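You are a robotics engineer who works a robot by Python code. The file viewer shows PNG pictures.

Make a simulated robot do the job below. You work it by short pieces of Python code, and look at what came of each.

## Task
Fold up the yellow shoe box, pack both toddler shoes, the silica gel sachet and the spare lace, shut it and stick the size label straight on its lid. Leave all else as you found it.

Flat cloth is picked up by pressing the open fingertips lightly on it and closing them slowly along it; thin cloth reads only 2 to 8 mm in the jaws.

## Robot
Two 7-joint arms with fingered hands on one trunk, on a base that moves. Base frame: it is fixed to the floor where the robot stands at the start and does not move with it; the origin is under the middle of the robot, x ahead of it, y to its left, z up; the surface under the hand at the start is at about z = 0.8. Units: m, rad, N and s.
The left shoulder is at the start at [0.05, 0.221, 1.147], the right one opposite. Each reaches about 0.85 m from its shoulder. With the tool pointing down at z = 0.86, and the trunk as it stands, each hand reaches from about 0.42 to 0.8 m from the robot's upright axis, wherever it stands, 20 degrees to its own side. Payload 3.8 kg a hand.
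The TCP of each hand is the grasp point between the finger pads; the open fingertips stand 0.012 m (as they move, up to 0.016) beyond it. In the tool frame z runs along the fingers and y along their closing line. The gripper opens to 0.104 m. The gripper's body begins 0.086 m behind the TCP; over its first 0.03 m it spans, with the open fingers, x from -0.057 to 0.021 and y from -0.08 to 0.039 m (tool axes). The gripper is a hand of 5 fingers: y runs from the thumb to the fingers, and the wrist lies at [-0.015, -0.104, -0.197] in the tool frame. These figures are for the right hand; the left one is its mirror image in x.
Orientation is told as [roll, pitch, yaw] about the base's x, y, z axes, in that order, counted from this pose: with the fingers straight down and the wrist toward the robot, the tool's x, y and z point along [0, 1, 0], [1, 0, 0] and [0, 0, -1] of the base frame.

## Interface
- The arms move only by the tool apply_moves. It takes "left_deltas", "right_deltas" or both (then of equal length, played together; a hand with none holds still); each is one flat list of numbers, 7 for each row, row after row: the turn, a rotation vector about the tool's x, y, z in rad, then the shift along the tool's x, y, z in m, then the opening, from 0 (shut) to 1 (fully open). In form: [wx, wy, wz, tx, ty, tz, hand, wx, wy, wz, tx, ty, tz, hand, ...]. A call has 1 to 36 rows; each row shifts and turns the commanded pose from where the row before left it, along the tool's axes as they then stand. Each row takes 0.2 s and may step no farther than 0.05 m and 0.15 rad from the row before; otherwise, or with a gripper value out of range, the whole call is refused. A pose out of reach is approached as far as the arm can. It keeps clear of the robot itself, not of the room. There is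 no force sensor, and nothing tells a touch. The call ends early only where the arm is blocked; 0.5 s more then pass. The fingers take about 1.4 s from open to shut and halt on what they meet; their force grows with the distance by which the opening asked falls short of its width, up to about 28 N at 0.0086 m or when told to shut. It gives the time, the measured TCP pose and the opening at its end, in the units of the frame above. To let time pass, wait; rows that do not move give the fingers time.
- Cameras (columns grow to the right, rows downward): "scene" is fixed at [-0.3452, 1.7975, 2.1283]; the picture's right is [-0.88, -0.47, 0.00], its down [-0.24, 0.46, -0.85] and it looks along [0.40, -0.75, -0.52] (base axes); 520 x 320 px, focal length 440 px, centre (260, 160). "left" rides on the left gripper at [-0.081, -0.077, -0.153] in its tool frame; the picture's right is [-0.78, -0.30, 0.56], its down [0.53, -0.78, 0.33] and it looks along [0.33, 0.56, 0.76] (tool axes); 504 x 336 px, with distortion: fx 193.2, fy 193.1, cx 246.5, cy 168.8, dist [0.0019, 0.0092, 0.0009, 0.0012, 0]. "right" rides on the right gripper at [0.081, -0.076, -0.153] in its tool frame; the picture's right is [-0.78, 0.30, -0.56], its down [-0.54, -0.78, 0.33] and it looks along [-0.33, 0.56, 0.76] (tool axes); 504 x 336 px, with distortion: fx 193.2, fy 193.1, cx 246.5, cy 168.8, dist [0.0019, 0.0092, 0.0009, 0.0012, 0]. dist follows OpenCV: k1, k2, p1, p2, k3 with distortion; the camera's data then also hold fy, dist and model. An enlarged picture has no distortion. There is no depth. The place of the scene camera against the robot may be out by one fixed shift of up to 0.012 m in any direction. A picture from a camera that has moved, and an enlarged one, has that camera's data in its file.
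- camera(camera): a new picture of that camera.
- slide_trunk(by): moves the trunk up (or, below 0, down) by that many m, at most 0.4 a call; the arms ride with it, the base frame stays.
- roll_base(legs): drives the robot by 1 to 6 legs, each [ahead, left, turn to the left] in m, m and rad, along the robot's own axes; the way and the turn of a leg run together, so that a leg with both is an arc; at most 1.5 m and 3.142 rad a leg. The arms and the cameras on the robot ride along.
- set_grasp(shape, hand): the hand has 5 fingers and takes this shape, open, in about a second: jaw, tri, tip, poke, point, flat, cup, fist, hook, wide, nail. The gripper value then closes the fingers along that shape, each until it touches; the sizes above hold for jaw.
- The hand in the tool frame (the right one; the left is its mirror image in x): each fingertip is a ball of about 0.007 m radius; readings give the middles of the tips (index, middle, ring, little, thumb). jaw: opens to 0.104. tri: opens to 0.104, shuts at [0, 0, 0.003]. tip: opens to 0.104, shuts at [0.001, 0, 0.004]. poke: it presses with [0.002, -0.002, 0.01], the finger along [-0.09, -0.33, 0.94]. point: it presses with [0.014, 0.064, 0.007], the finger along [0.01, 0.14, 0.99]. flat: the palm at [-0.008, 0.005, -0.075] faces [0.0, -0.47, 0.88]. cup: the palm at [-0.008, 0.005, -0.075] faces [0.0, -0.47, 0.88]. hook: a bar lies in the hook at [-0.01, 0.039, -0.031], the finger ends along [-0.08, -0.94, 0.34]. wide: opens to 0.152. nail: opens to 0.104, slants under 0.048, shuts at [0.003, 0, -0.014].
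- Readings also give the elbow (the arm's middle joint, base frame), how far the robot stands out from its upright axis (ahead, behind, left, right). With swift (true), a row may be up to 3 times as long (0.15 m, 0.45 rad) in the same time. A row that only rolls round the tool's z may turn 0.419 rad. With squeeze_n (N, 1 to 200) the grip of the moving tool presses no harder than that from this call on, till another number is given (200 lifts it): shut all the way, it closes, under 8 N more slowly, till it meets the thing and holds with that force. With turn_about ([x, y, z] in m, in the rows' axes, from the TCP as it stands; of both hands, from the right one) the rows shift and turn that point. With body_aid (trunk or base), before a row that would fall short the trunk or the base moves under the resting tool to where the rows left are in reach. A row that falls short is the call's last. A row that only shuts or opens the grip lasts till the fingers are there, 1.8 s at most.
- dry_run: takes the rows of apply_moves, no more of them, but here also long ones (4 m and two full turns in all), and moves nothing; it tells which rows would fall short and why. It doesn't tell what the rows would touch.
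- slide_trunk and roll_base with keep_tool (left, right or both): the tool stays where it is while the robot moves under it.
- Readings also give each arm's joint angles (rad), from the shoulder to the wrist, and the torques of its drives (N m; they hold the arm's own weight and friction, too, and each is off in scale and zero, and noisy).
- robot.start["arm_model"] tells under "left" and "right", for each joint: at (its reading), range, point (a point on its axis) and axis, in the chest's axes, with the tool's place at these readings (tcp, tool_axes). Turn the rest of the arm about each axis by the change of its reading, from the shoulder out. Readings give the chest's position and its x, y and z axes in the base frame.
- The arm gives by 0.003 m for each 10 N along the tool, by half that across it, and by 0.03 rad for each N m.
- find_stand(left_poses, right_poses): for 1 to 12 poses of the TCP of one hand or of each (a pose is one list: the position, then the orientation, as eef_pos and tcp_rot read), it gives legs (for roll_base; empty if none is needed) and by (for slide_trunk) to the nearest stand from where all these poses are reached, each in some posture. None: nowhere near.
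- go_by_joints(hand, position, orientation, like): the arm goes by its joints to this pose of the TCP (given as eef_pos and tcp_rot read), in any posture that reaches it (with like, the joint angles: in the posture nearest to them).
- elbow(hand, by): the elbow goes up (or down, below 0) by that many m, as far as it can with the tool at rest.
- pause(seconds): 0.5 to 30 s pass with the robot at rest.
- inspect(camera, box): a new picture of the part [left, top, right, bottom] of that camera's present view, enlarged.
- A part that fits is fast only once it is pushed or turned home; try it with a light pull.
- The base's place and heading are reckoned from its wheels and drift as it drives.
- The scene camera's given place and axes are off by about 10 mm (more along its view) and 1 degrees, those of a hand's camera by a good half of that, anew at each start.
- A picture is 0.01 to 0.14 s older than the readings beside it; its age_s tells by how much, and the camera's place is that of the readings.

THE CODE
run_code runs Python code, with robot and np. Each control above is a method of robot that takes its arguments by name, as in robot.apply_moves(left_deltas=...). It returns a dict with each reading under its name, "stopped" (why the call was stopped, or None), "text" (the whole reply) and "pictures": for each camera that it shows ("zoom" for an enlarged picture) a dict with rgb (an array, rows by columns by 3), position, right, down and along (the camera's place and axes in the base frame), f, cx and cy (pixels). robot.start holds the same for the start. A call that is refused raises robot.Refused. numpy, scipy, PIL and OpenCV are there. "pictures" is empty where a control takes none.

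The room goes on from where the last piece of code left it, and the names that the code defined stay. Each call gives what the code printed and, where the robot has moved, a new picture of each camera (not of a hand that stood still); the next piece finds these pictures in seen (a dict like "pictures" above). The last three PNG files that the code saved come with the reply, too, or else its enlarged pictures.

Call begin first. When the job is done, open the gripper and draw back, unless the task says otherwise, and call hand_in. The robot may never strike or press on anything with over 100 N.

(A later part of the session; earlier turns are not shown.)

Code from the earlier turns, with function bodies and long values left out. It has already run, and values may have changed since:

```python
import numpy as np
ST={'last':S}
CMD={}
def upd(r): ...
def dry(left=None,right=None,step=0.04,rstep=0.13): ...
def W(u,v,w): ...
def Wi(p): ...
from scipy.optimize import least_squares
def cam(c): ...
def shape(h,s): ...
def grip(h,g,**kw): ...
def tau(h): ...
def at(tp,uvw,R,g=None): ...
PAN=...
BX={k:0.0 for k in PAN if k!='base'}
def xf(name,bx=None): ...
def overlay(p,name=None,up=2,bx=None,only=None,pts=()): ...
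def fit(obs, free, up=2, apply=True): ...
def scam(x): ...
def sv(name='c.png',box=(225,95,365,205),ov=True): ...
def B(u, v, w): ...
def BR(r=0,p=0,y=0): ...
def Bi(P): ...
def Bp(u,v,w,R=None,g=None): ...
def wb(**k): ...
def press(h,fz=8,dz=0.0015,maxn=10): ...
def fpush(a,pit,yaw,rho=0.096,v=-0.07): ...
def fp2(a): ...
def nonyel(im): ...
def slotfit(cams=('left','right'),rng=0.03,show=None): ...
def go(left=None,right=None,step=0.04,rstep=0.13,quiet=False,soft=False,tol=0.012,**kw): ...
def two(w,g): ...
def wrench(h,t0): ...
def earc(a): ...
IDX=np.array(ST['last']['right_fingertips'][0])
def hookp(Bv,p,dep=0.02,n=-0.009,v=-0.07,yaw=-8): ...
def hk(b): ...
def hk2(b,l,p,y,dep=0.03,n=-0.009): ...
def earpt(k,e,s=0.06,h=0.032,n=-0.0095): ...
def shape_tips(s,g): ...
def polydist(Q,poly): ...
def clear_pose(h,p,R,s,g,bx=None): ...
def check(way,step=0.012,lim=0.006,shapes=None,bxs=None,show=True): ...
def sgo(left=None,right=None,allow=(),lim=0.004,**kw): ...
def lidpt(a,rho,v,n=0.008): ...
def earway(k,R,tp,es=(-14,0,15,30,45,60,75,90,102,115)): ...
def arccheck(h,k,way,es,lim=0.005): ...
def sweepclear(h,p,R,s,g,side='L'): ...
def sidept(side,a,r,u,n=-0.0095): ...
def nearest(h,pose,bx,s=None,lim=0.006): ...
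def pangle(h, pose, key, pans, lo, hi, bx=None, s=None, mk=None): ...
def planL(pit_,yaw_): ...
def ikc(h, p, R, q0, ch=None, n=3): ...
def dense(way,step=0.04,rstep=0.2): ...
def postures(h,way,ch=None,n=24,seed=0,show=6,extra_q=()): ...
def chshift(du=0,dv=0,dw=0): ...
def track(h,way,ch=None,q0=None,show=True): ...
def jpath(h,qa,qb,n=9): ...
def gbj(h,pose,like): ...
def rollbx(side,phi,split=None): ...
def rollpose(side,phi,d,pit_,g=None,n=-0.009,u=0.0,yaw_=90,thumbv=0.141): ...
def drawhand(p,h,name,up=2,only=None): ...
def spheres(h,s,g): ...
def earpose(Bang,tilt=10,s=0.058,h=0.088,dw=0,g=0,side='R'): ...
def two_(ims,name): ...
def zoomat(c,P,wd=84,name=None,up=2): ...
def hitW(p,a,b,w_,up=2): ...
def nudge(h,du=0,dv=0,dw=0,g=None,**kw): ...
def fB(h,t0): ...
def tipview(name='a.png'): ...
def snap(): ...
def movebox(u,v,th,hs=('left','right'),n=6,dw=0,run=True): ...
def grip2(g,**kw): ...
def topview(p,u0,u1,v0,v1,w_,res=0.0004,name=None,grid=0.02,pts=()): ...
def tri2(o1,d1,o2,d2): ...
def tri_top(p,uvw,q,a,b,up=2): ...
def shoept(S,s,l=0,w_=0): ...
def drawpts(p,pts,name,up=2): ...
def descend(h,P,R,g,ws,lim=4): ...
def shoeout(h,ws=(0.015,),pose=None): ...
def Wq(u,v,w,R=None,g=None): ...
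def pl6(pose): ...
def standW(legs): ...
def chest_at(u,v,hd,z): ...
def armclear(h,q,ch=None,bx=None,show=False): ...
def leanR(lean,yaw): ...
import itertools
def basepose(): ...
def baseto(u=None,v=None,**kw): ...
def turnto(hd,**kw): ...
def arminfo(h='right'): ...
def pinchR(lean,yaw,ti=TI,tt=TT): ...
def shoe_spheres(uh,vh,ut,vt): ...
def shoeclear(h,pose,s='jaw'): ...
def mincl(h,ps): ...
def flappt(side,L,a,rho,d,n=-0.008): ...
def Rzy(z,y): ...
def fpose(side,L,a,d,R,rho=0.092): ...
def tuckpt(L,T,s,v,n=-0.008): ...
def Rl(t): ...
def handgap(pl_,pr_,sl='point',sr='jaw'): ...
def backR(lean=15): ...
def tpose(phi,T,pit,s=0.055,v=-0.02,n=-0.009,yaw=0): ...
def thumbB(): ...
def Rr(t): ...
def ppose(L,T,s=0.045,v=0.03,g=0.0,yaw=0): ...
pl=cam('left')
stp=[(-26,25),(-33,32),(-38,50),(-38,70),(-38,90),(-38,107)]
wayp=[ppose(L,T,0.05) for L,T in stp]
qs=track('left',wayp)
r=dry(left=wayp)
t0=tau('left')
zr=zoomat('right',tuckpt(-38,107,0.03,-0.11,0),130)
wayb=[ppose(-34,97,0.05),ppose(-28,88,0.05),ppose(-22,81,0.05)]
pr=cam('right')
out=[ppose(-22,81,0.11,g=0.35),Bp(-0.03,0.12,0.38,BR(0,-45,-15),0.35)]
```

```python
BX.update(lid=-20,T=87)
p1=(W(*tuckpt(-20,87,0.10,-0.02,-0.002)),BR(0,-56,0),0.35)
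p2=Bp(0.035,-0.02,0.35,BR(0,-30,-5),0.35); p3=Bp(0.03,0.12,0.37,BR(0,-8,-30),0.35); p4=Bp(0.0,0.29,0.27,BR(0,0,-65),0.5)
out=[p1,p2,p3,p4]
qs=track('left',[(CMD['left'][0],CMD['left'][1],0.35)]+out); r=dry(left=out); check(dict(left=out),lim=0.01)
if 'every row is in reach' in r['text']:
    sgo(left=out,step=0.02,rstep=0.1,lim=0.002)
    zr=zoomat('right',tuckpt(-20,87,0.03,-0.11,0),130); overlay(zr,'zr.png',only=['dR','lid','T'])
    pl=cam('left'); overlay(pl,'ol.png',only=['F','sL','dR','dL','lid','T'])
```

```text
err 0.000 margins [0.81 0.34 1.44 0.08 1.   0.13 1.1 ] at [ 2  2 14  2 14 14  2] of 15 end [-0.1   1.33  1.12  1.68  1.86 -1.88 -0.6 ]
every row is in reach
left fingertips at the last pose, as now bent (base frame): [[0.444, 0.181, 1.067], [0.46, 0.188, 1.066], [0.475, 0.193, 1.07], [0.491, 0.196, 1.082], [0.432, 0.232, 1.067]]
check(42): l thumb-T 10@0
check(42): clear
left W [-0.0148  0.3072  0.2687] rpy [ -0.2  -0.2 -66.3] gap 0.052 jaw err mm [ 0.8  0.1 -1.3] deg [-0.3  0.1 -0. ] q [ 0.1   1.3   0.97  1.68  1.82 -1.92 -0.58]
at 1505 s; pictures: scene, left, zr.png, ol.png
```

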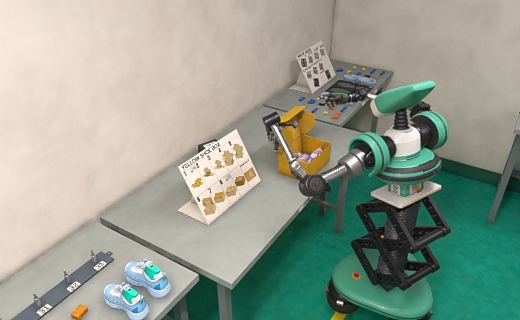

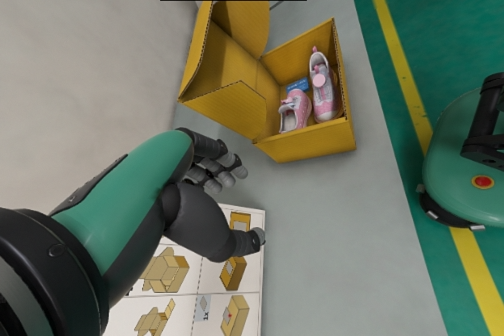

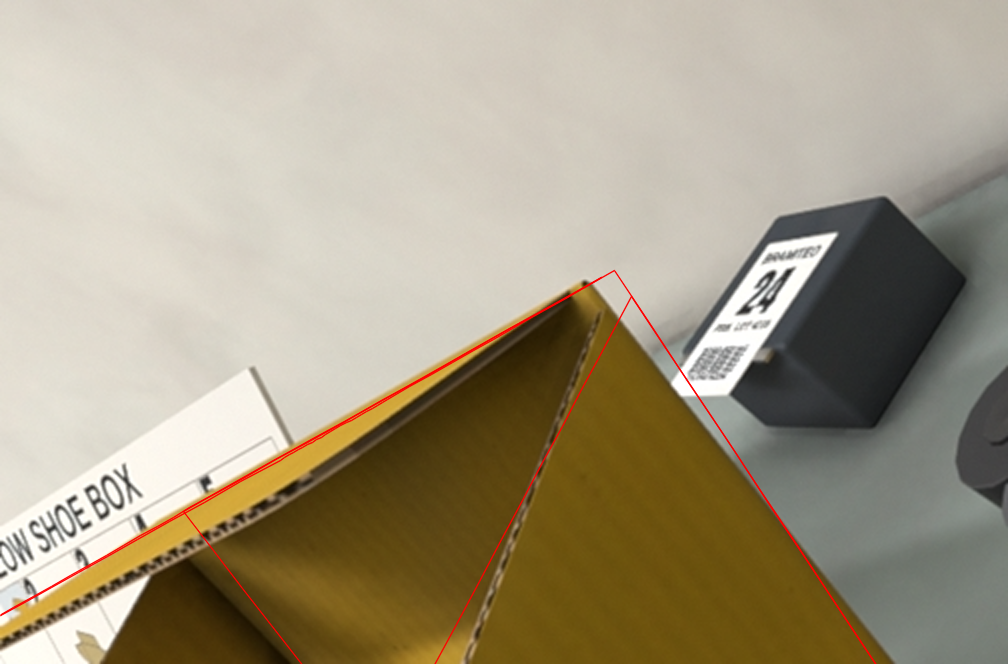

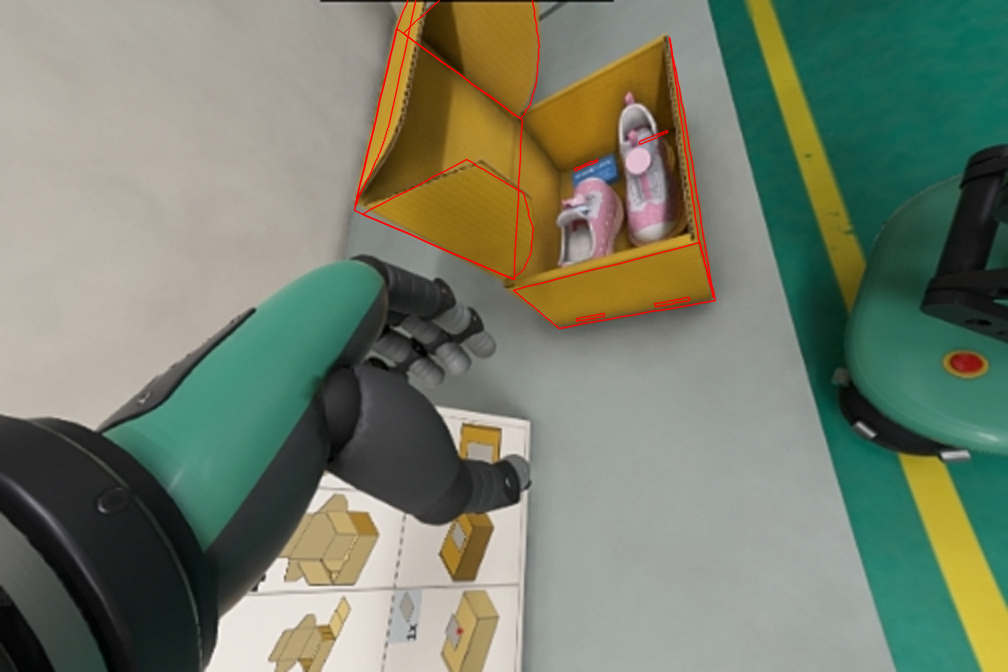

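```python
zr2=zoomat('right',tuckpt(-18,89,0.04,-0.11,0),200); overlay(zr2,'zr.png',bx=wb(lid=-18,T=89),only=['dR','lid','T'])
zl2=zoomat('left',tuckpt(-18,89,0.04,0.11,0),120); overlay(zl2,'zl.png',bx=wb(lid=-18,T=89),only=['dL','lid','T'])
BX.update(lid=-18,T=89)
def ppr(L,T,s=0.05,v=-0.01,g=0.0,yaw=0,dp=0): return (W(*tuckpt(L,T,s,v,0.0)),BR(0,-(L+T)+dp,yaw),g)
prer=[Bp(-0.02,-0.24,0.34,BR(20,-35,10),0.4),ppr(-18,89,0.125,-0.12,0.4,dp=12),ppr(-18,89,0.11,-0.01,0.4,dp=8),ppr(-18,89,0.05,g=0.4,dp=6)]
stp=[(-18,89,6),(-14,70,3),(-8,51,0),(5,51,0),(15,51,3),(12,65,8),(5,75,10)]
wayp=[ppr(L,T,dp=dp) for L,T,dp in stp]
qs=track('right',[(CMD['right'][0],CMD['right'][1],0.4)]+prer+wayp); print(qs[::4].round(2)); dry(right=prer+wayp); check(dict(right=prer),shapes={'right':'jaw'},lim=0.01);
```

```text
err 0.000 margins [1.1  0.28 1.07 0.42 0.5  0.55 1.52] at [ 6 19 23  9  0 22 15] of 25 end [ 1.57  0.01 -1.47  1.84 -0.46 -1.36  1.48]
[[ 1.53  0.8  -1.19  1.55  2.36 -0.59  0.44]
 [ 1.77  0.87 -1.24  1.8   1.73 -0.59  0.58]
 [ 1.8   0.69 -1.27  2.09  0.54 -0.87  1.25]
 [ 1.67  0.11 -1.38  1.89 -0.17 -1.33  1.4 ]
 [ 1.6  -0.07 -1.41  1.57 -0.35 -1.17  1.47]
 [ 1.75 -0.06 -1.3   1.67  0.12 -1.34  1.27]
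 [ 1.57  0.01 -1.47  1.84 -0.46 -1.36  1.48]]
every row is in reach
right fingertips at the last pose, as now bent (base frame): [[0.461, -0.079, 1.153], [0.382, -0.097, 1.107], [0.374, -0.111, 1.107], [0.37, -0.123, 1.108], [0.425, -0.072, 1.133]]
check(40): clear
at 1505 s; pictures: scene, zr.png, zl.png
```

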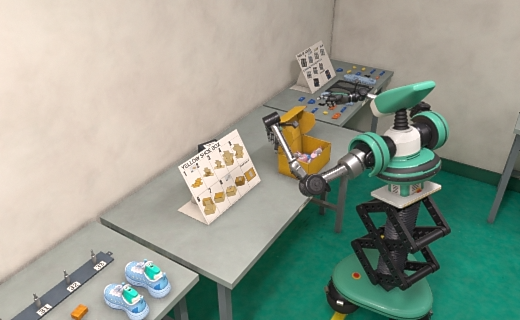

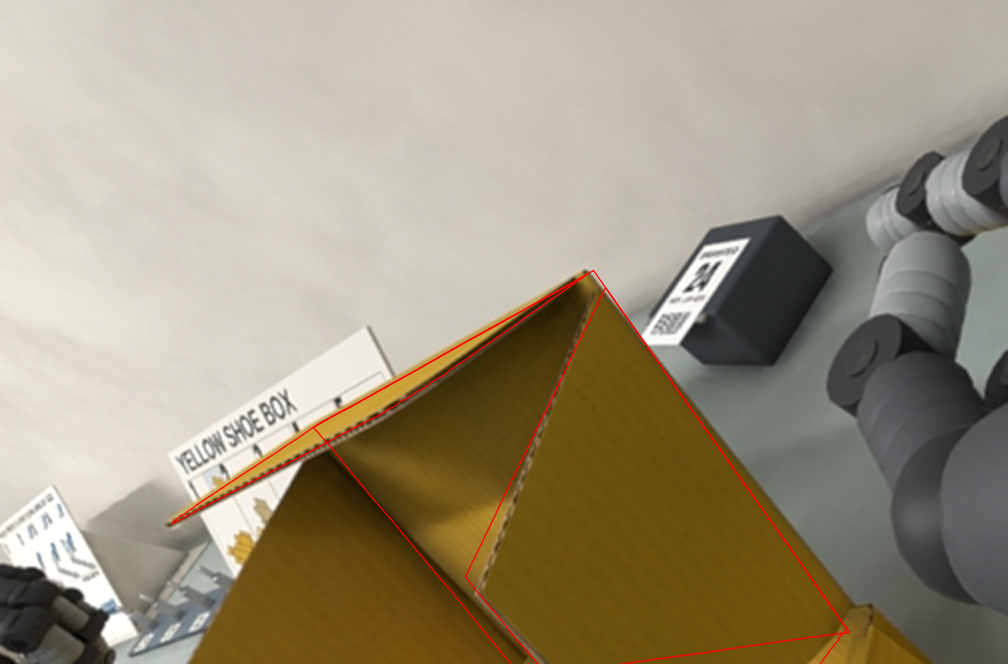

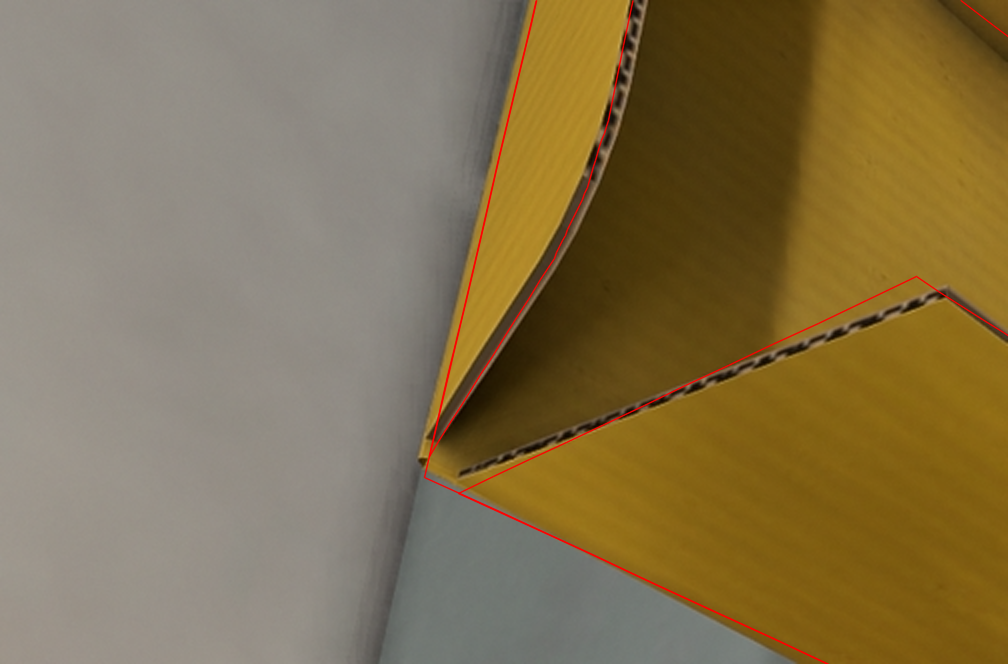

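```python
BX.update(lid=-17.3,T=89); L0=-17.3
shape('right','jaw')
for dp in (0,4,-4):
    print(dp,nearest('right',ppr(L0,89,0.02,g=0.4,dp=dp),BX,lim=0.02),nearest('right',ppr(L0,89,0.02,g=0.02,dp=dp),BX,lim=0.01))
names,C,r=spheres('right','jaw',0.02); print([(c.round(3).tolist(),rr) for n,c,rr in zip(names,C,r) if n in('thumb','palm')])
prer=[Bp(-0.02,-0.24,0.34,BR(20,-35,10),0.4),ppr(L0,89,0.125,-0.12,0.4,dp=12),ppr(L0,89,0.11,-0.01,0.4,dp=4)]
sgo(right=prer,step=0.03)
sgo(right=ppr(L0,89,0.02,g=0.4),step=0.012,lim=0.002)
pl=cam('left'); overlay(pl,'ol.png',only=['F','sL','dR','dL','lid','T'])
pr=cam('right'); overlay(pr,'or.png',only=['dR','dL','lid','T'])
```

```text
0 [('thumb', 'lid', 8), ('ring', 'T', 19), ('idx', 'T', 19), ('thumb', 'T', 3), ('mid', 'T', 19), ('palm', 'T', 16), ('lit', 'T', 16)] [('idx', 'lid', 9), ('thumb', 'lid', 8), ('mid', 'lid', 9), ('ring', 'T', -1), ('idx', 'T', -1), ('thumb', 'T', -1), ('mid', 'T', -1), ('lit', 'T', 1)]
4 [('thumb', 'lid', 10), ('ring', 'T', 19), ('idx', 'T', 19), ('thumb', 'T', -1), ('mid', 'T', 19), ('palm', 'T', 18), ('lit', 'T', 20)] [('idx', 'lid', 8), ('thumb', 'lid', 8), ('mid', 'lid', 8), ('ring', 'T', -1), ('idx', 'T', -1), ('thumb', 'T', -4), ('mid', 'T', -1), ('lit', 'T', 2)]
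-4 [('thumb', 'lid', 6), ('ring', 'T', 16), ('idx', 'T', 16), ('thumb', 'T', 7), ('mid', 'T', 18), ('palm', 'T', 15), ('lit', 'T', 13)] [('idx', 'lid', 10), ('thumb', 'lid', 7), ('mid', 'lid', 10), ('ring', 'T', -1), ('idx', 'T', -1), ('thumb', 'T', -2), ('mid', 'T', -1), ('lit', 'T', 0)]
[([0.002, -0.04, -0.118], np.float64(0.014)), ([0.003, -0.024, -0.108], np.float64(0.0135)), ([0.005, -0.007, -0.099], np.float64(0.013000000000000001)), ([0.006, 0.01, -0.09], np.float64(0.0125)), ([0.008, 0.026, -0.08], np.float64(0.012)), ([-0.012, -0.04, -0.118], np.float64(0.014)), ([-0.012, -0.023, -0.108], np.float64(0.0135)), ([-0.011, -0.006, -0.098], np.float64(0.013000000000000001)), ([-0.011, 0.011, -0.088], np.float64(0.0125)), ([-0.011, 0.028, -0.078], np.float64(0.012)), ([-0.025, -0.04, -0.118], np.float64(0.014)), ([-0.026, -0.024, -0.109], np.float64(0.0135)), ([-0.027, -0.008, -0.1], np.float64(0.013000000000000001)), ([-0.029, 0.008, -0.09], np.float64(0.0125)), ([-0.03, 0.024, -0.081], np.float64(0.012)), ([-0.037, -0.04, -0.118], np.float64(0.014)), ([-0.039, -0.026, -0.11], np.float64(0.0135)), ([-0.042, -0.012, -0.102], np.float64(0.013000000000000001)), ([-0.044, 0.001, -0.095], np.float64(0.0125)), ([-0.047, 0.015, -0.087], np.float64(0.012)), ([0.002, -0.019, -0.08], np.float64(0.016)), ([0.002, -0.02, -0.066], np.float64(0.021)), ([0.001, -0.029, -0.047], np.float64(0.0125)), ([0.001, -0.024, -0.032], np.float64(0.0105)), ([0.0, -0.019, -0.017], np.float64(0.0105)), ([0.0, -0.014, -0.007], np.float64(0.009)), ([0.0, -0.008, 0.003], np.float64(0.0085))]
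check(35): clear
right W [0.0112 0.0081 0.313 ] rpy [ -0.2 -67.2  -1.2] gap 0.0423 jaw err mm [-1.4  1.7 -1.3] deg [-0.1  0.5 -0.1] q [ 1.91  0.   -1.62  1.81 -0.16 -1.41  1.7 ]
check(8): clear
right W [0.0979 0.0061 0.284 ] rpy [ -0.1 -71.7  -1. ] gap 0.0423 jaw err mm [ 0.2  1.6 -1.3] deg [-0.   0.   0.2] q [ 1.74 -0.11 -1.63  1.42 -0.42 -1.17  1.78]
at 1513 s; pictures: scene, right, ol.png, or.png
```

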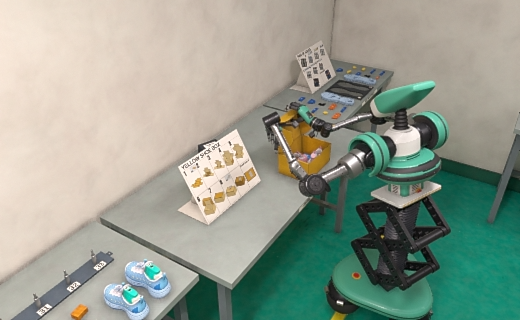

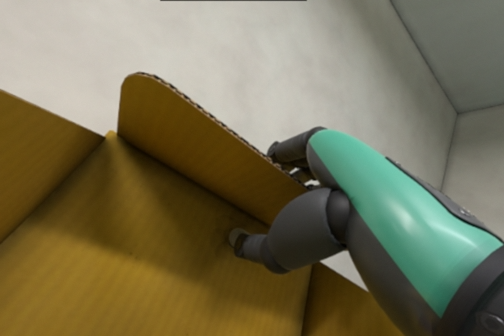

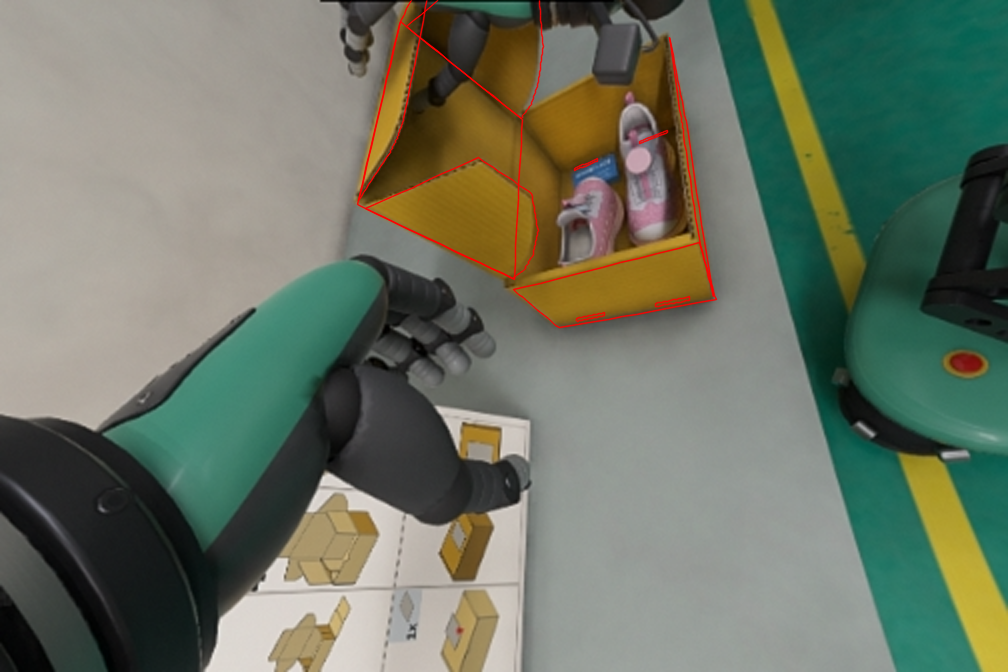

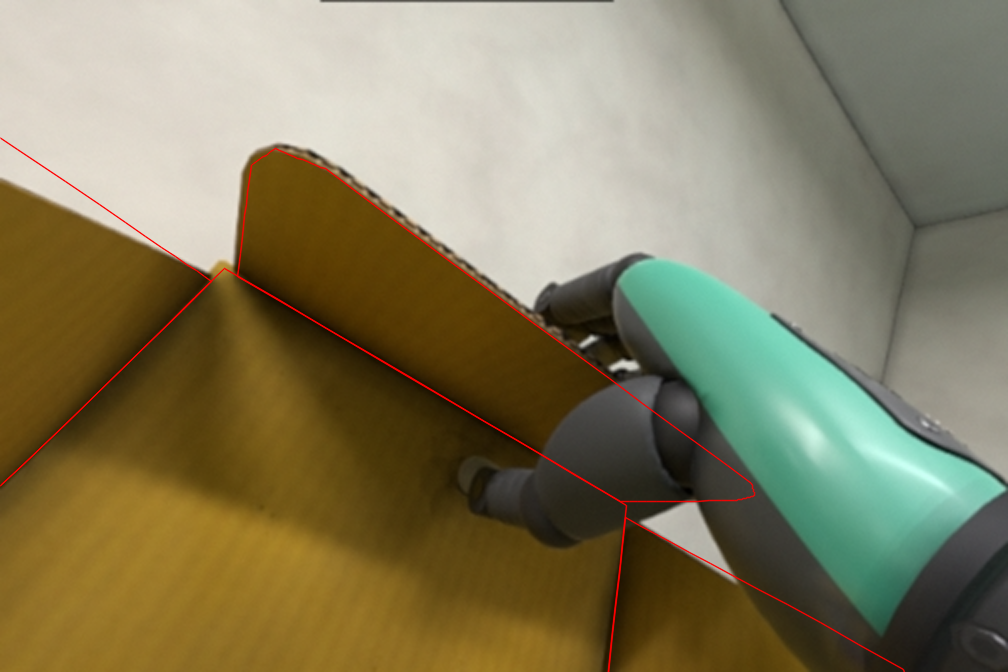

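```python
grip('right',0.03,squeeze_n=10); grip('right',0.0); print(ST['last']['right_fingertips'])
stp=[(-15,77),(-11,64),(-6,52),(3,52),(12,52)]
wayp=[ppr(L,T,0.02) for L,T in stp]
go(right=wayp,step=0.01,rstep=0.06)
BX.update(lid=12,T=52)
zl2=zoomat('left',tuckpt(12,52,0.0,0.11,0),260); overlay(zl2,'zl.png',only=['dL','lid','T','sL'])
pr=cam('right'); overlay(pr,'or.png',only=['dR','dL','lid','T'])
sv('sv.png',(255,85,385,205))
```

```text
[[0.0059, 0.0069, 0.0028], [-0.0114, 0.0068, 0.0043], [-0.0269, 0.0075, 0.0012], [-0.0428, 0.0074, -0.0125], [0.0019, -0.0059, 0.0009]]
right W [0.0115 0.0061 0.2926] rpy [ -0.2 -63.8  -1.2] gap 0.0045 jaw err mm [-1.2 -0.3  0.1] deg [-0.1  0.2 -0.1] q [ 1.82  0.01 -1.58  1.81 -0.17 -1.4   1.62]
at 1519 s; pictures: scene, right, zl.png, or.png, sv.png
```

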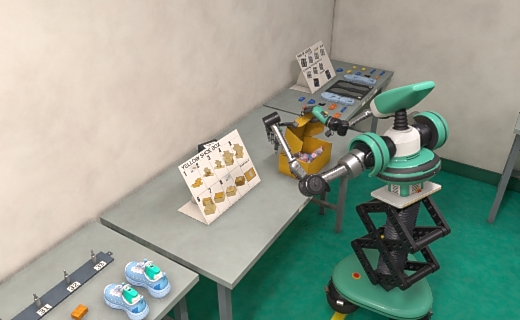

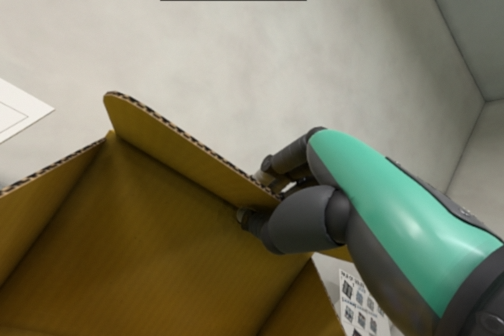

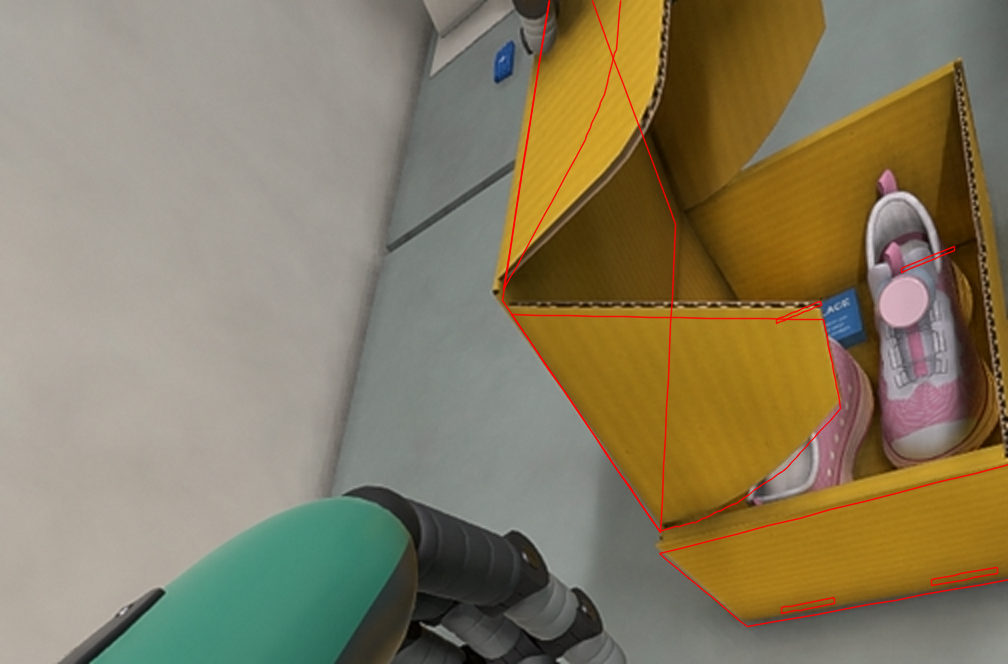

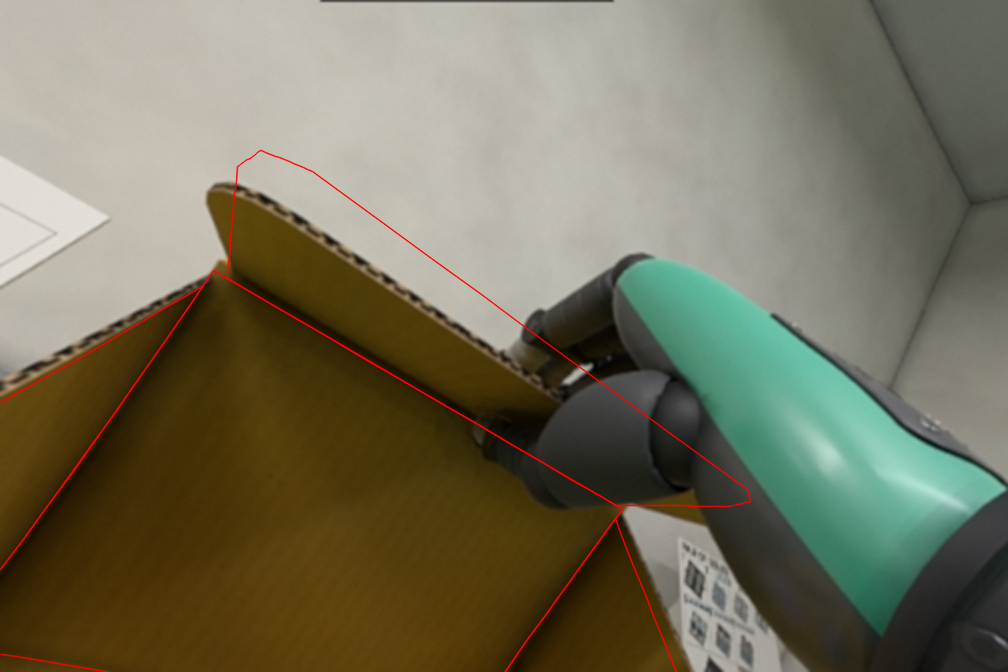

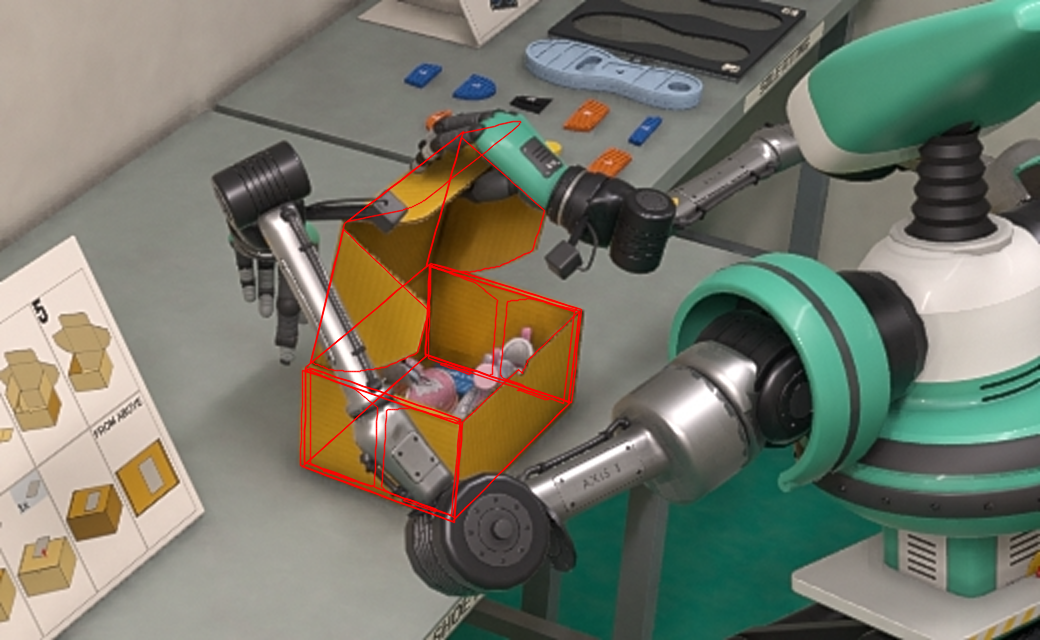

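```python
ps=ppr(14,52,0.02,dp=15); ps=(ps[0]-np.array([0,0,0.0015]),ps[1],0.0)
go(right=ps,step=0.01,rstep=0.06)
BX.update(lid=14,T=52)
zl2=zoomat('left',tuckpt(12,52,0.0,0.11,0),260); overlay(zl2,'zl.png',only=['dL','lid','T','sL'])
pr=cam('right'); overlay(pr,'or.png',only=['dR','dL','lid','T'])
```

```text
right W [0.0062 0.0081 0.2897] rpy [  0.1 -51.2  -1.4] gap 0.003 jaw err mm [-0.4  1.5  0.6] deg [ 0.  -0.2 -0.1] q [ 1.84  0.   -1.47  1.8   0.13 -1.4   1.48]
at 1520 s; pictures: scene, right, zl.png, or.png
```

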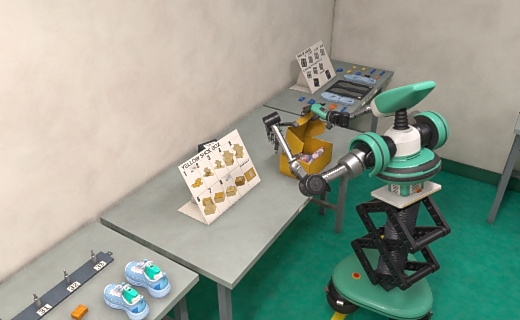

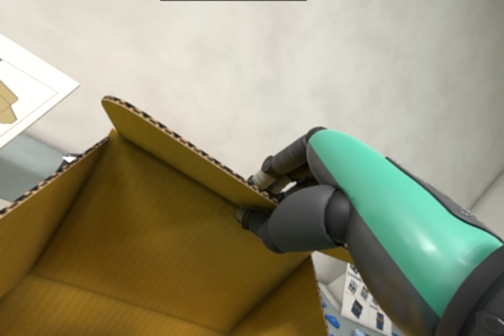

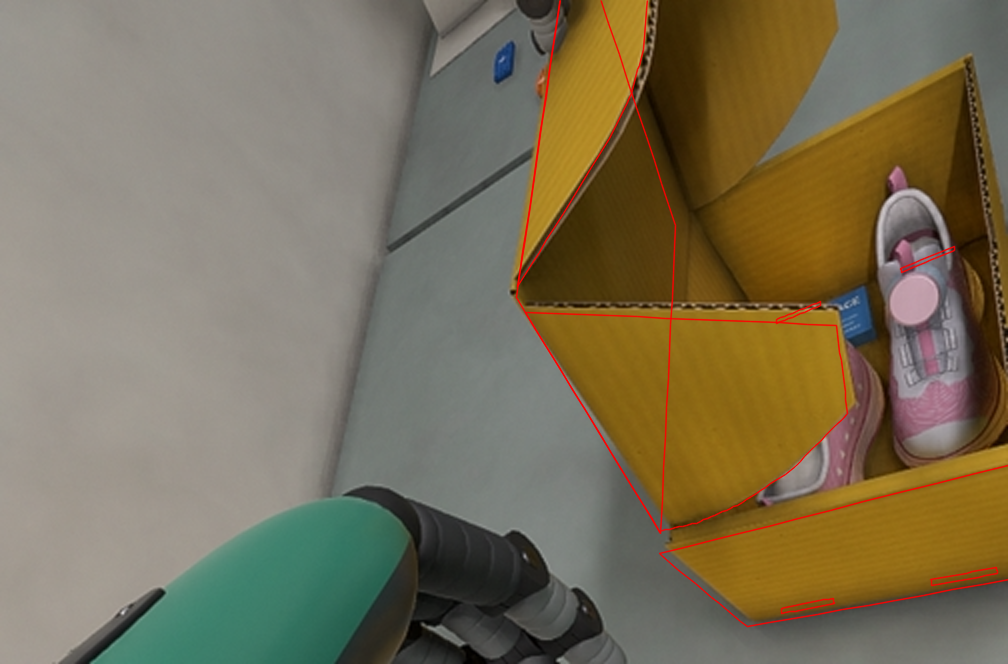

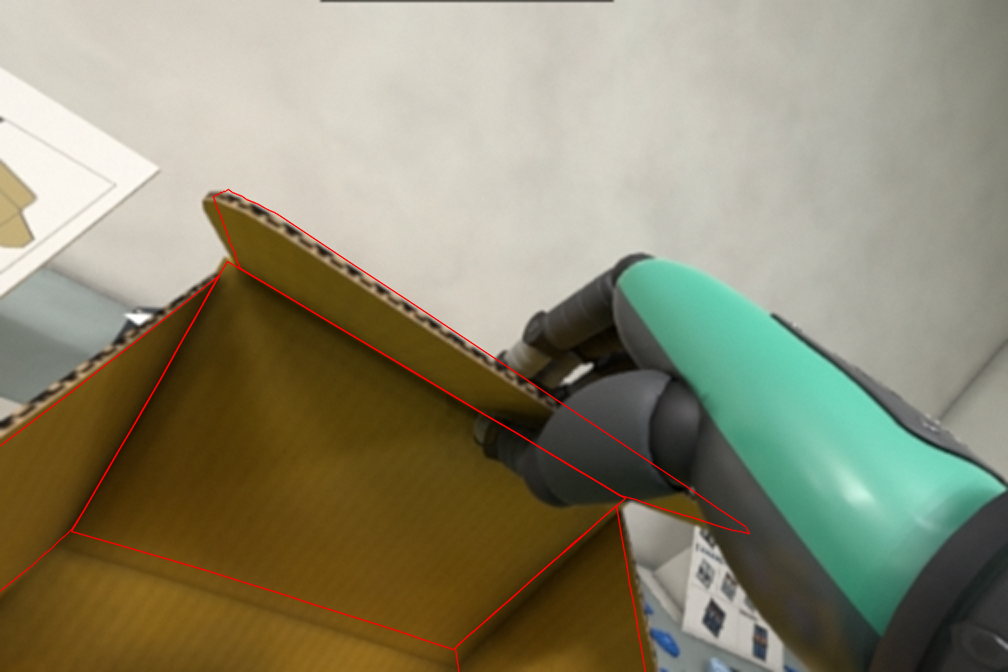

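```python
upd(robot.pause(seconds=10))
BX['u']-=0.004
go(right=[ppr(6,64,0.02,dp=10),ppr(-4,78,0.02,dp=2)],step=0.01,rstep=0.06,quiet=True)
grip('right',0.42)
BX.update(lid=-6,T=78)
go(right=ppr(-4,78,0.115,g=0.42,dp=4),step=0.015,quiet=True)
sgo(right=Bp(-0.07,-0.20,0.33,BR(0,-35,15),0.8))
zl2=zoomat('left',tuckpt(-6,78,0.0,0.11,0.06),260); overlay(zl2,'zl.png',only=['dL','lid','T','sL','F'])
pr=cam('right'); overlay(pr,'or.png',only=['dR','dL','lid','T','sR','F'])
sv('sv.png',(255,85,385,205))
```

```text
check(17): clear
right W [-0.1013 -0.1821  0.3293] rpy [  0.3 -35.2  14.1] gap 0.0829 jaw err mm [-0.6 -0.9 -0.7] deg [ 0.3 -0.1  0.6] q [ 1.87  0.85 -1.15  2.22  1.01 -0.99  0.9 ]
at 1537 s; pictures: scene, right, zl.png, or.png, sv.png
```

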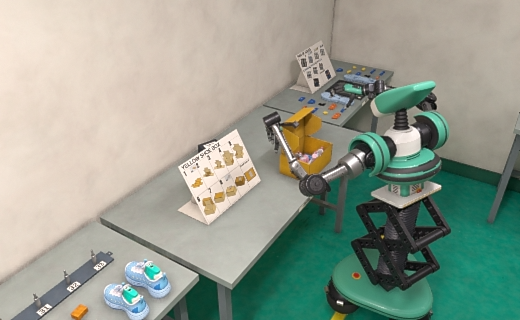

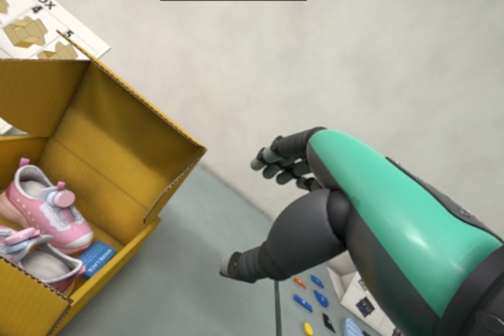

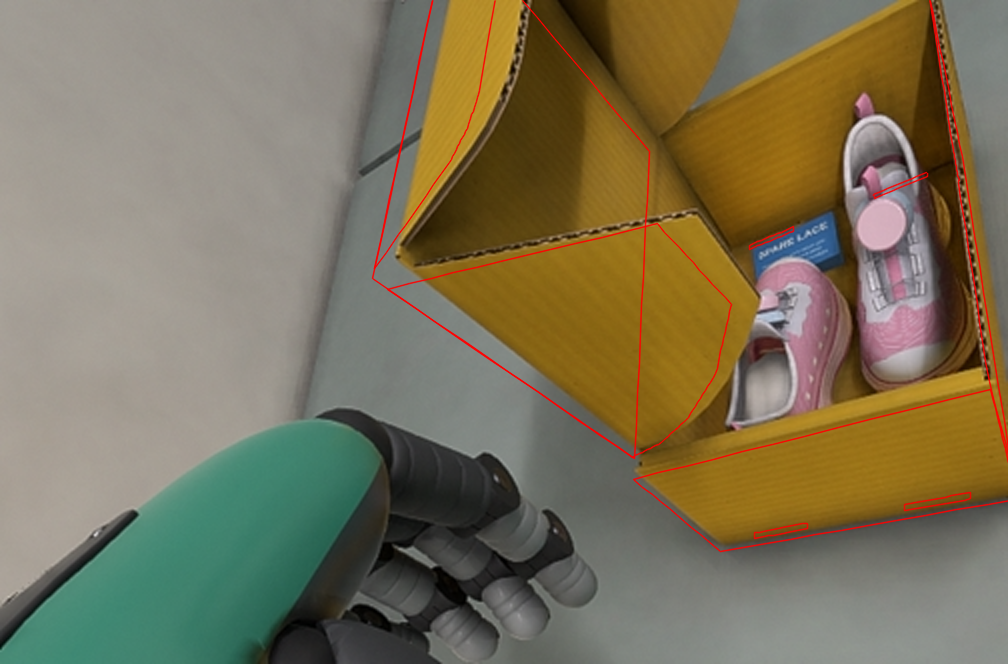

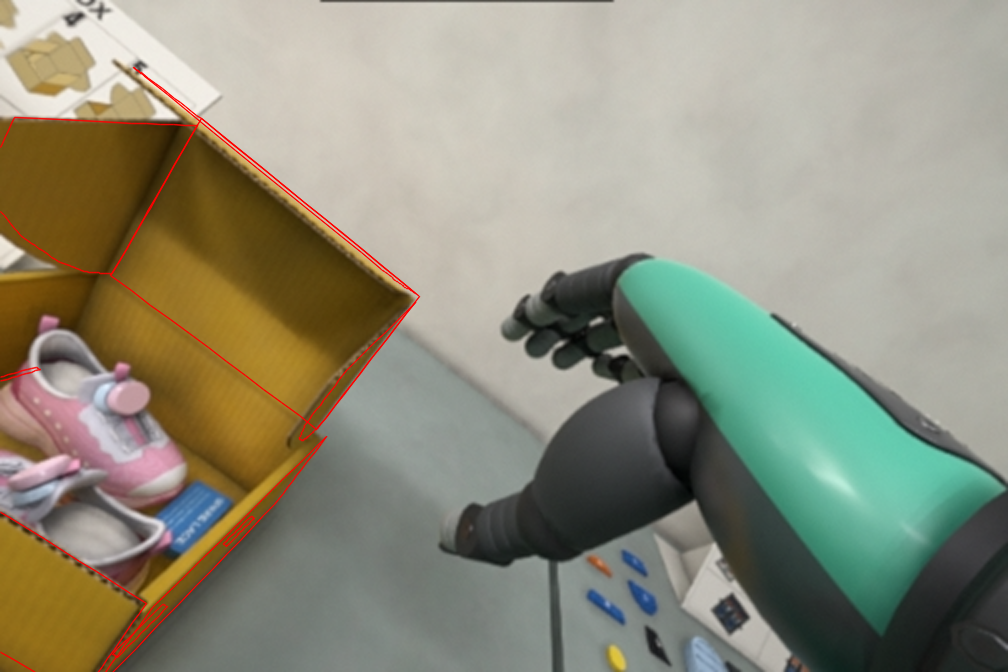

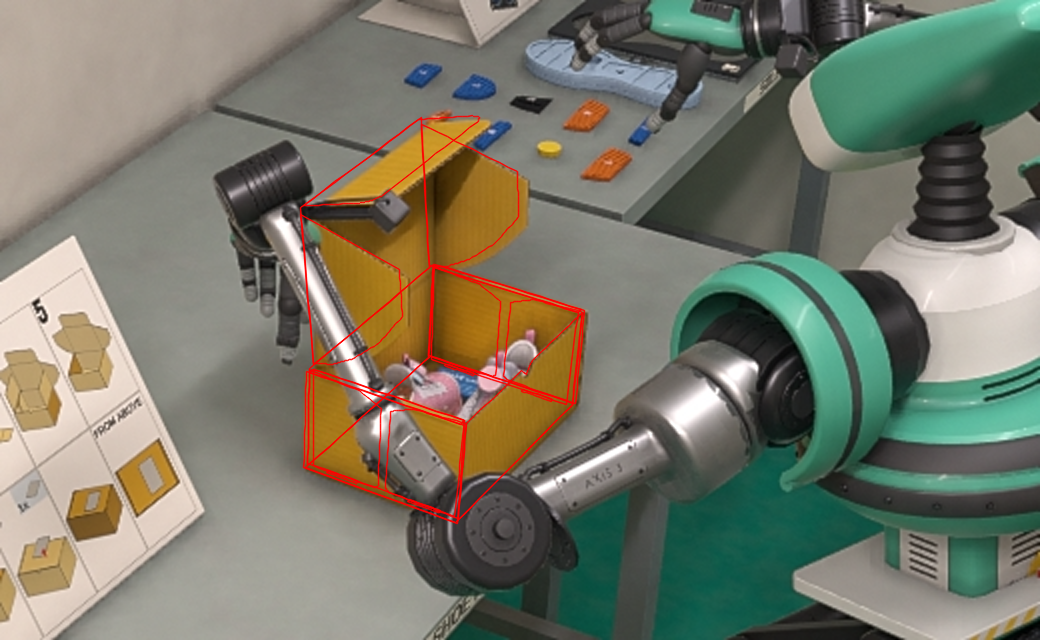

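```python
BX.update(lid=-3,T=77)
fit([(zl2,'sL',0.088,0.243,637,469),(zl2,'sL',0.088,0.129,722,545),(zl2,'lid',0.372,0.117,399,255),(zl2,'dL',0.327,0.2225,697,211),(zl2,'dL',0.277,0.2225,762,300),(pr,'F',-0.2,-0.125,140,603),(pr,'sR',0.088,-0.243,324,437),(pr,'lid',0.372,-0.117,414,297)],['u','v','th','lid','dL'])
overlay(zl2,'zl.png',only=['dL','lid','T','sL','F'])
def fty(g): return np.array([0,0.007+0.052*g,0.004]),np.array([0,-(0.008+0.052*g),0.003])
def cgrip(L,T,g,s=0.05,v=-0.03,nf=-0.0085,nt=-0.009):
    F_,T_=fty(g); D=np.linalg.norm(F_-T_); th=tuckpt(L,T,s,v,nt)
    rho=least_squares(lambda x:[np.linalg.norm(lidpt(L,x[0],v,nf)-th)-D],[0.10]).x[0]
    d=Bi(lidpt(L,rho,v,nf))-Bi(th); pit=-np.degrees(np.arctan2(d[2],d[0]))-np.degrees(np.arctan2(F_[2]-T_[2],F_[1]-T_[1]))
    return at(T_,th,BR(0,pit,0),g),rho,pit
def fpush(L,rho,pit,g,v=-0.03,nf=-0.0085): return at(fty(g)[0],lidpt(L,rho,v,nf),BR(0,pit,0),g)
for L,T,g in ((40,80,0.8),(45,92,0.7),(52,107,0.58),(59,107,0.58),(65,107,0.58),(70,107,0.58),(59,107,0.52),(70,107,0.52)):
    ps,rho,pit=cgrip(L,T,g); print(L,T,g,'rho %.3f pit %.1f'%(rho,pit),nearest('right',ps,wb(lid=L,T=T),'jaw',lim=0.008))
    names,C,r=spheres('right','jaw',g); P=Wi(ps[0]+C@ps[1].T); Rk,t=xf('T',wb(lid=L,T=T)); print('   thumb',((polydist((P[names=='thumb']-t)@Rk,PAN['T'][3])-r[names=='thumb'])*1000).round(0))
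for L,rho,pit,g in ((-3,0.14,3,0.9),(10,0.14,0,0.9),(22,0.135,0,0.9),(32,0.13,0,0.9)):
    print(L,nearest('right',fpush(L,rho,pit,g),wb(lid=L),'jaw',lim=0.012))
```

```text
{'u': -0.0279, 'v': 0.0169, 'th': -1.5515, 'lid': -0.9151, 'dL': 92.9791} res mm [-1.3  4.5 -0.1  3.2 -0.1  1.9  1.6  0.7 -1.3 -0.7  1.4  3.6  1.4  1.3
  0.5  2.2]
40 80 0.8 rho 0.107 pit 15.0 [('ring', 'lid', 3), ('idx', 'lid', 0), ('mid', 'lid', 0), ('thumb', 'T', -1)]
   thumb [39. 23. 29. 22. 13.  6. -1.]
45 92 0.7 rho 0.113 pit 2.8 [('ring', 'lid', 3), ('idx', 'lid', 0), ('mid', 'lid', 0), ('thumb', 'T', -1)]
   thumb [36. 21. 28. 21. 13.  6. -1.]
52 107 0.58 rho 0.118 pit -13.8 [('ring', 'lid', 2), ('idx', 'lid', 0), ('mid', 'lid', 0), ('thumb', 'T', -1)]
   thumb [33. 19. 28. 21. 13.  6. -1.]
59 107 0.58 rho 0.118 pit -20.8 [('ring', 'lid', 2), ('idx', 'lid', 0), ('mid', 'lid', 0), ('thumb', 'T', -1)]
   thumb [33. 19. 28. 21. 13.  6. -1.]
65 107 0.58 rho 0.118 pit -26.8 [('ring', 'lid', 2), ('idx', 'lid', 0), ('mid', 'lid', 0), ('thumb', 'T', -1)]
   thumb [33. 19. 28. 21. 13.  6. -1.]
70 107 0.58 rho 0.118 pit -31.8 [('thumb', 'F', 3), ('ring', 'lid', 2), ('idx', 'lid', 0), ('mid', 'lid', 0), ('thumb', 'T', -1)]
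   thumb [33. 19. 28. 21. 13.  6. -1.]
59 107 0.52 rho 0.128 pit -27.9 [('ring', 'lid', 2), ('idx', 'lid', 0), ('mid', 'lid', 0), ('thumb', 'T', -1)]
   thumb [41. 27. 35. 26. 15.  8. -1.]
70 107 0.52 rho 0.128 pit -38.9 [('thumb', 'F', 3), ('ring', 'lid', 2), ('idx', 'lid', 0), ('mid', 'lid', 0), ('thumb', 'T', -1)]
   thumb [41. 27. 35. 26. 15.  8. -1.]
-3 [('ring', 'lid', -3), ('idx', 'lid', -5), ('mid', 'lid', -2), ('lit', 'lid', -5), ('ring', 'T', -3), ('idx', 'T', -4), ('thumb', 'T', -3), ('mid', 'T', -2), ('lit', 'T', -5)]
10 [('ring', 'lid', 1), ('idx', 'lid', 0), ('mid', 'lid', 0), ('lit', 'lid', 0), ('ring', 'T', 3), ('idx', 'T', 1), ('thumb', 'T', -3), ('mid', 'T', 3), ('lit', 'T', 0)]
22 [('ring', 'lid', 1), ('idx', 'lid', 0), ('mid', 'lid', 0), ('lit', 'lid', 6), ('ring', 'T', 10), ('idx', 'T', 8), ('thumb', 'T', -5), ('mid', 'T', 11), ('lit', 'T', 6)]
32 [('ring', 'lid', 2), ('idx', 'lid', 0), ('mid', 'lid', 0), ('lit', 'lid', 11), ('thumb', 'T', -4), ('lit', 'T', 12)]
at 1537 s; pictures: zl.png
```

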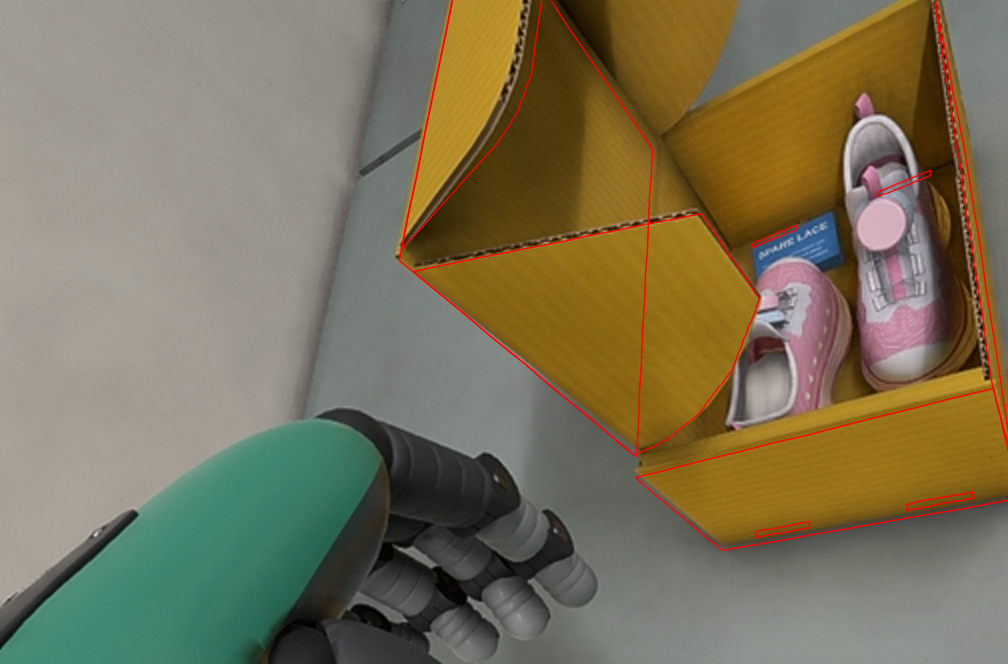

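```python
BX.update(T=74,dL=91)
def parts(h,ps,bx,s='jaw'):
    c,_,_=clear_pose(h,ps[0],ps[1],s,ps[2],bx); return c
for L in (-1,10,22,32,40):
    out=[]
    for rho,pit in itertools.product((0.12,0.135,0.15,0.158),(-25,-18,-10,-3,5,12)):
        c=parts('right',fpush(L,rho,pit,1.0),wb(lid=L))
        th=min(d for k,d in c.items() if k[0] in('thumb','palm','cam') ); fi=min(d for k,d in c.items() if k[0] in('idx','mid','ring','lit'))
        out.append((round(th*1000),round(fi*1000),rho,pit))
    print(L,[x for x in sorted(out,key=lambda x:-x[0]) if x[1]>=-2][:9])
```

```text
-1 [(9, -1, 0.158, 12), (5, -1, 0.15, 12), (-2, -2, 0.135, 12)]
10 [(15, 0, 0.158, 12), (10, 0, 0.158, 5), (9, 0, 0.15, 12), (9, -2, 0.158, -3), (6, 0, 0.15, 5), (4, -2, 0.15, -3), (-2, 0, 0.135, 12), (-4, 0, 0.135, 5), (-10, 0, 0.12, 12)]
22 [(25, 0, 0.158, 12), (18, 0, 0.158, 5), (17, 0, 0.15, 12), (13, 0, 0.158, -3), (12, 0, 0.15, 5), (9, -1, 0.158, -10), (7, 0, 0.15, -3), (6, 0, 0.135, 12), (6, -1, 0.15, -10)]
32 [(38, 0, 0.158, 12), (30, 0, 0.15, 12), (28, 0, 0.158, 5), (21, 0, 0.15, 5), (20, 0, 0.158, -3), (15, 0, 0.135, 12), (15, 0, 0.158, -10), (14, 0, 0.15, -3), (10, 0, 0.158, -18)]
40 [(51, 0, 0.158, 12), (43, 0, 0.15, 12), (40, 0, 0.158, 5), (32, 0, 0.15, 5), (28, 0, 0.135, 12), (28, 0, 0.158, -3), (21, 0, 0.15, -3), (21, 0, 0.158, -10), (17, 0, 0.135, 5)]
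at 1537 s; pictures: none, as the robot has not moved
```

```python
vv=-0.04
hk=[(-1,0.158,5),(10,0.157,3),(22,0.152,1),(34,0.143,1)]
wayr=[fpush(L,rho,pit,1.0,vv) for L,rho,pit in hk]
p0_=fpush(-1,0.158,5,1.0,vv,nf=-0.016)
prer=[Bp(-0.02,-0.14,0.35,BR(0,-10,5),1.0),(p0_[0]+np.array([0,0,0.05]),BR(0,0,0),1.0),p0_]
qs=track('right',[(CMD['right'][0],CMD['right'][1],1.0)]+prer+wayr); r=dry(right=prer+wayr); check(dict(right=prer),lim=0.01)
if 'every row is in reach' in r['text']:
    go(right=prer[:2],step=0.03,quiet=True); go(right=prer[2],step=0.012,quiet=True)
    pl=cam('left'); overlay(pl,'ol0.png',only=['dL','lid','T','sL','F'])
    go(right=wayr,step=0.01,rstep=0.06)
    BX.update(lid=34)
    pl=cam('left'); overlay(pl,'ol.png',only=['dL','lid','T','sL','F'])
    pr=cam('right'); overlay(pr,'or.png',only=['dR','dL','lid','T','sR','F'])
```

```text
err 0.000 margins [0.72 0.16 1.09 0.29 1.39 0.55 1.82] at [ 7  9 13  0 10  6 13] of 14 end [ 2.19  0.05 -1.47  1.59  1.39 -1.43  1.18]
every row is in reach
right fingertips at the last pose, as now bent (base frame): [[0.41, -0.114, 1.04], [0.408, -0.131, 1.04], [0.408, -0.147, 1.044], [0.406, -0.162, 1.058], [0.312, -0.111, 1.043]]
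check(23): r thumb-T 1@22; r ring-lid 7@22; r idx-lid 5@22; r mid-lid 7@22; r ring-T 7@22; r idx-T 5@22; r mid-T 7@22
right W [-0.0729 -0.0209  0.245 ] rpy [ 0.1  0.7 -1.5] gap 0.1004 jaw err mm [-0.2  1.1 -0.5] deg [ 0.1 -0.3  0. ] q [ 2.26  0.06 -1.53  1.59  1.46 -1.37  1.2 ]
at 1544 s; pictures: scene, right, ol0.png, ol.png, or.png
```

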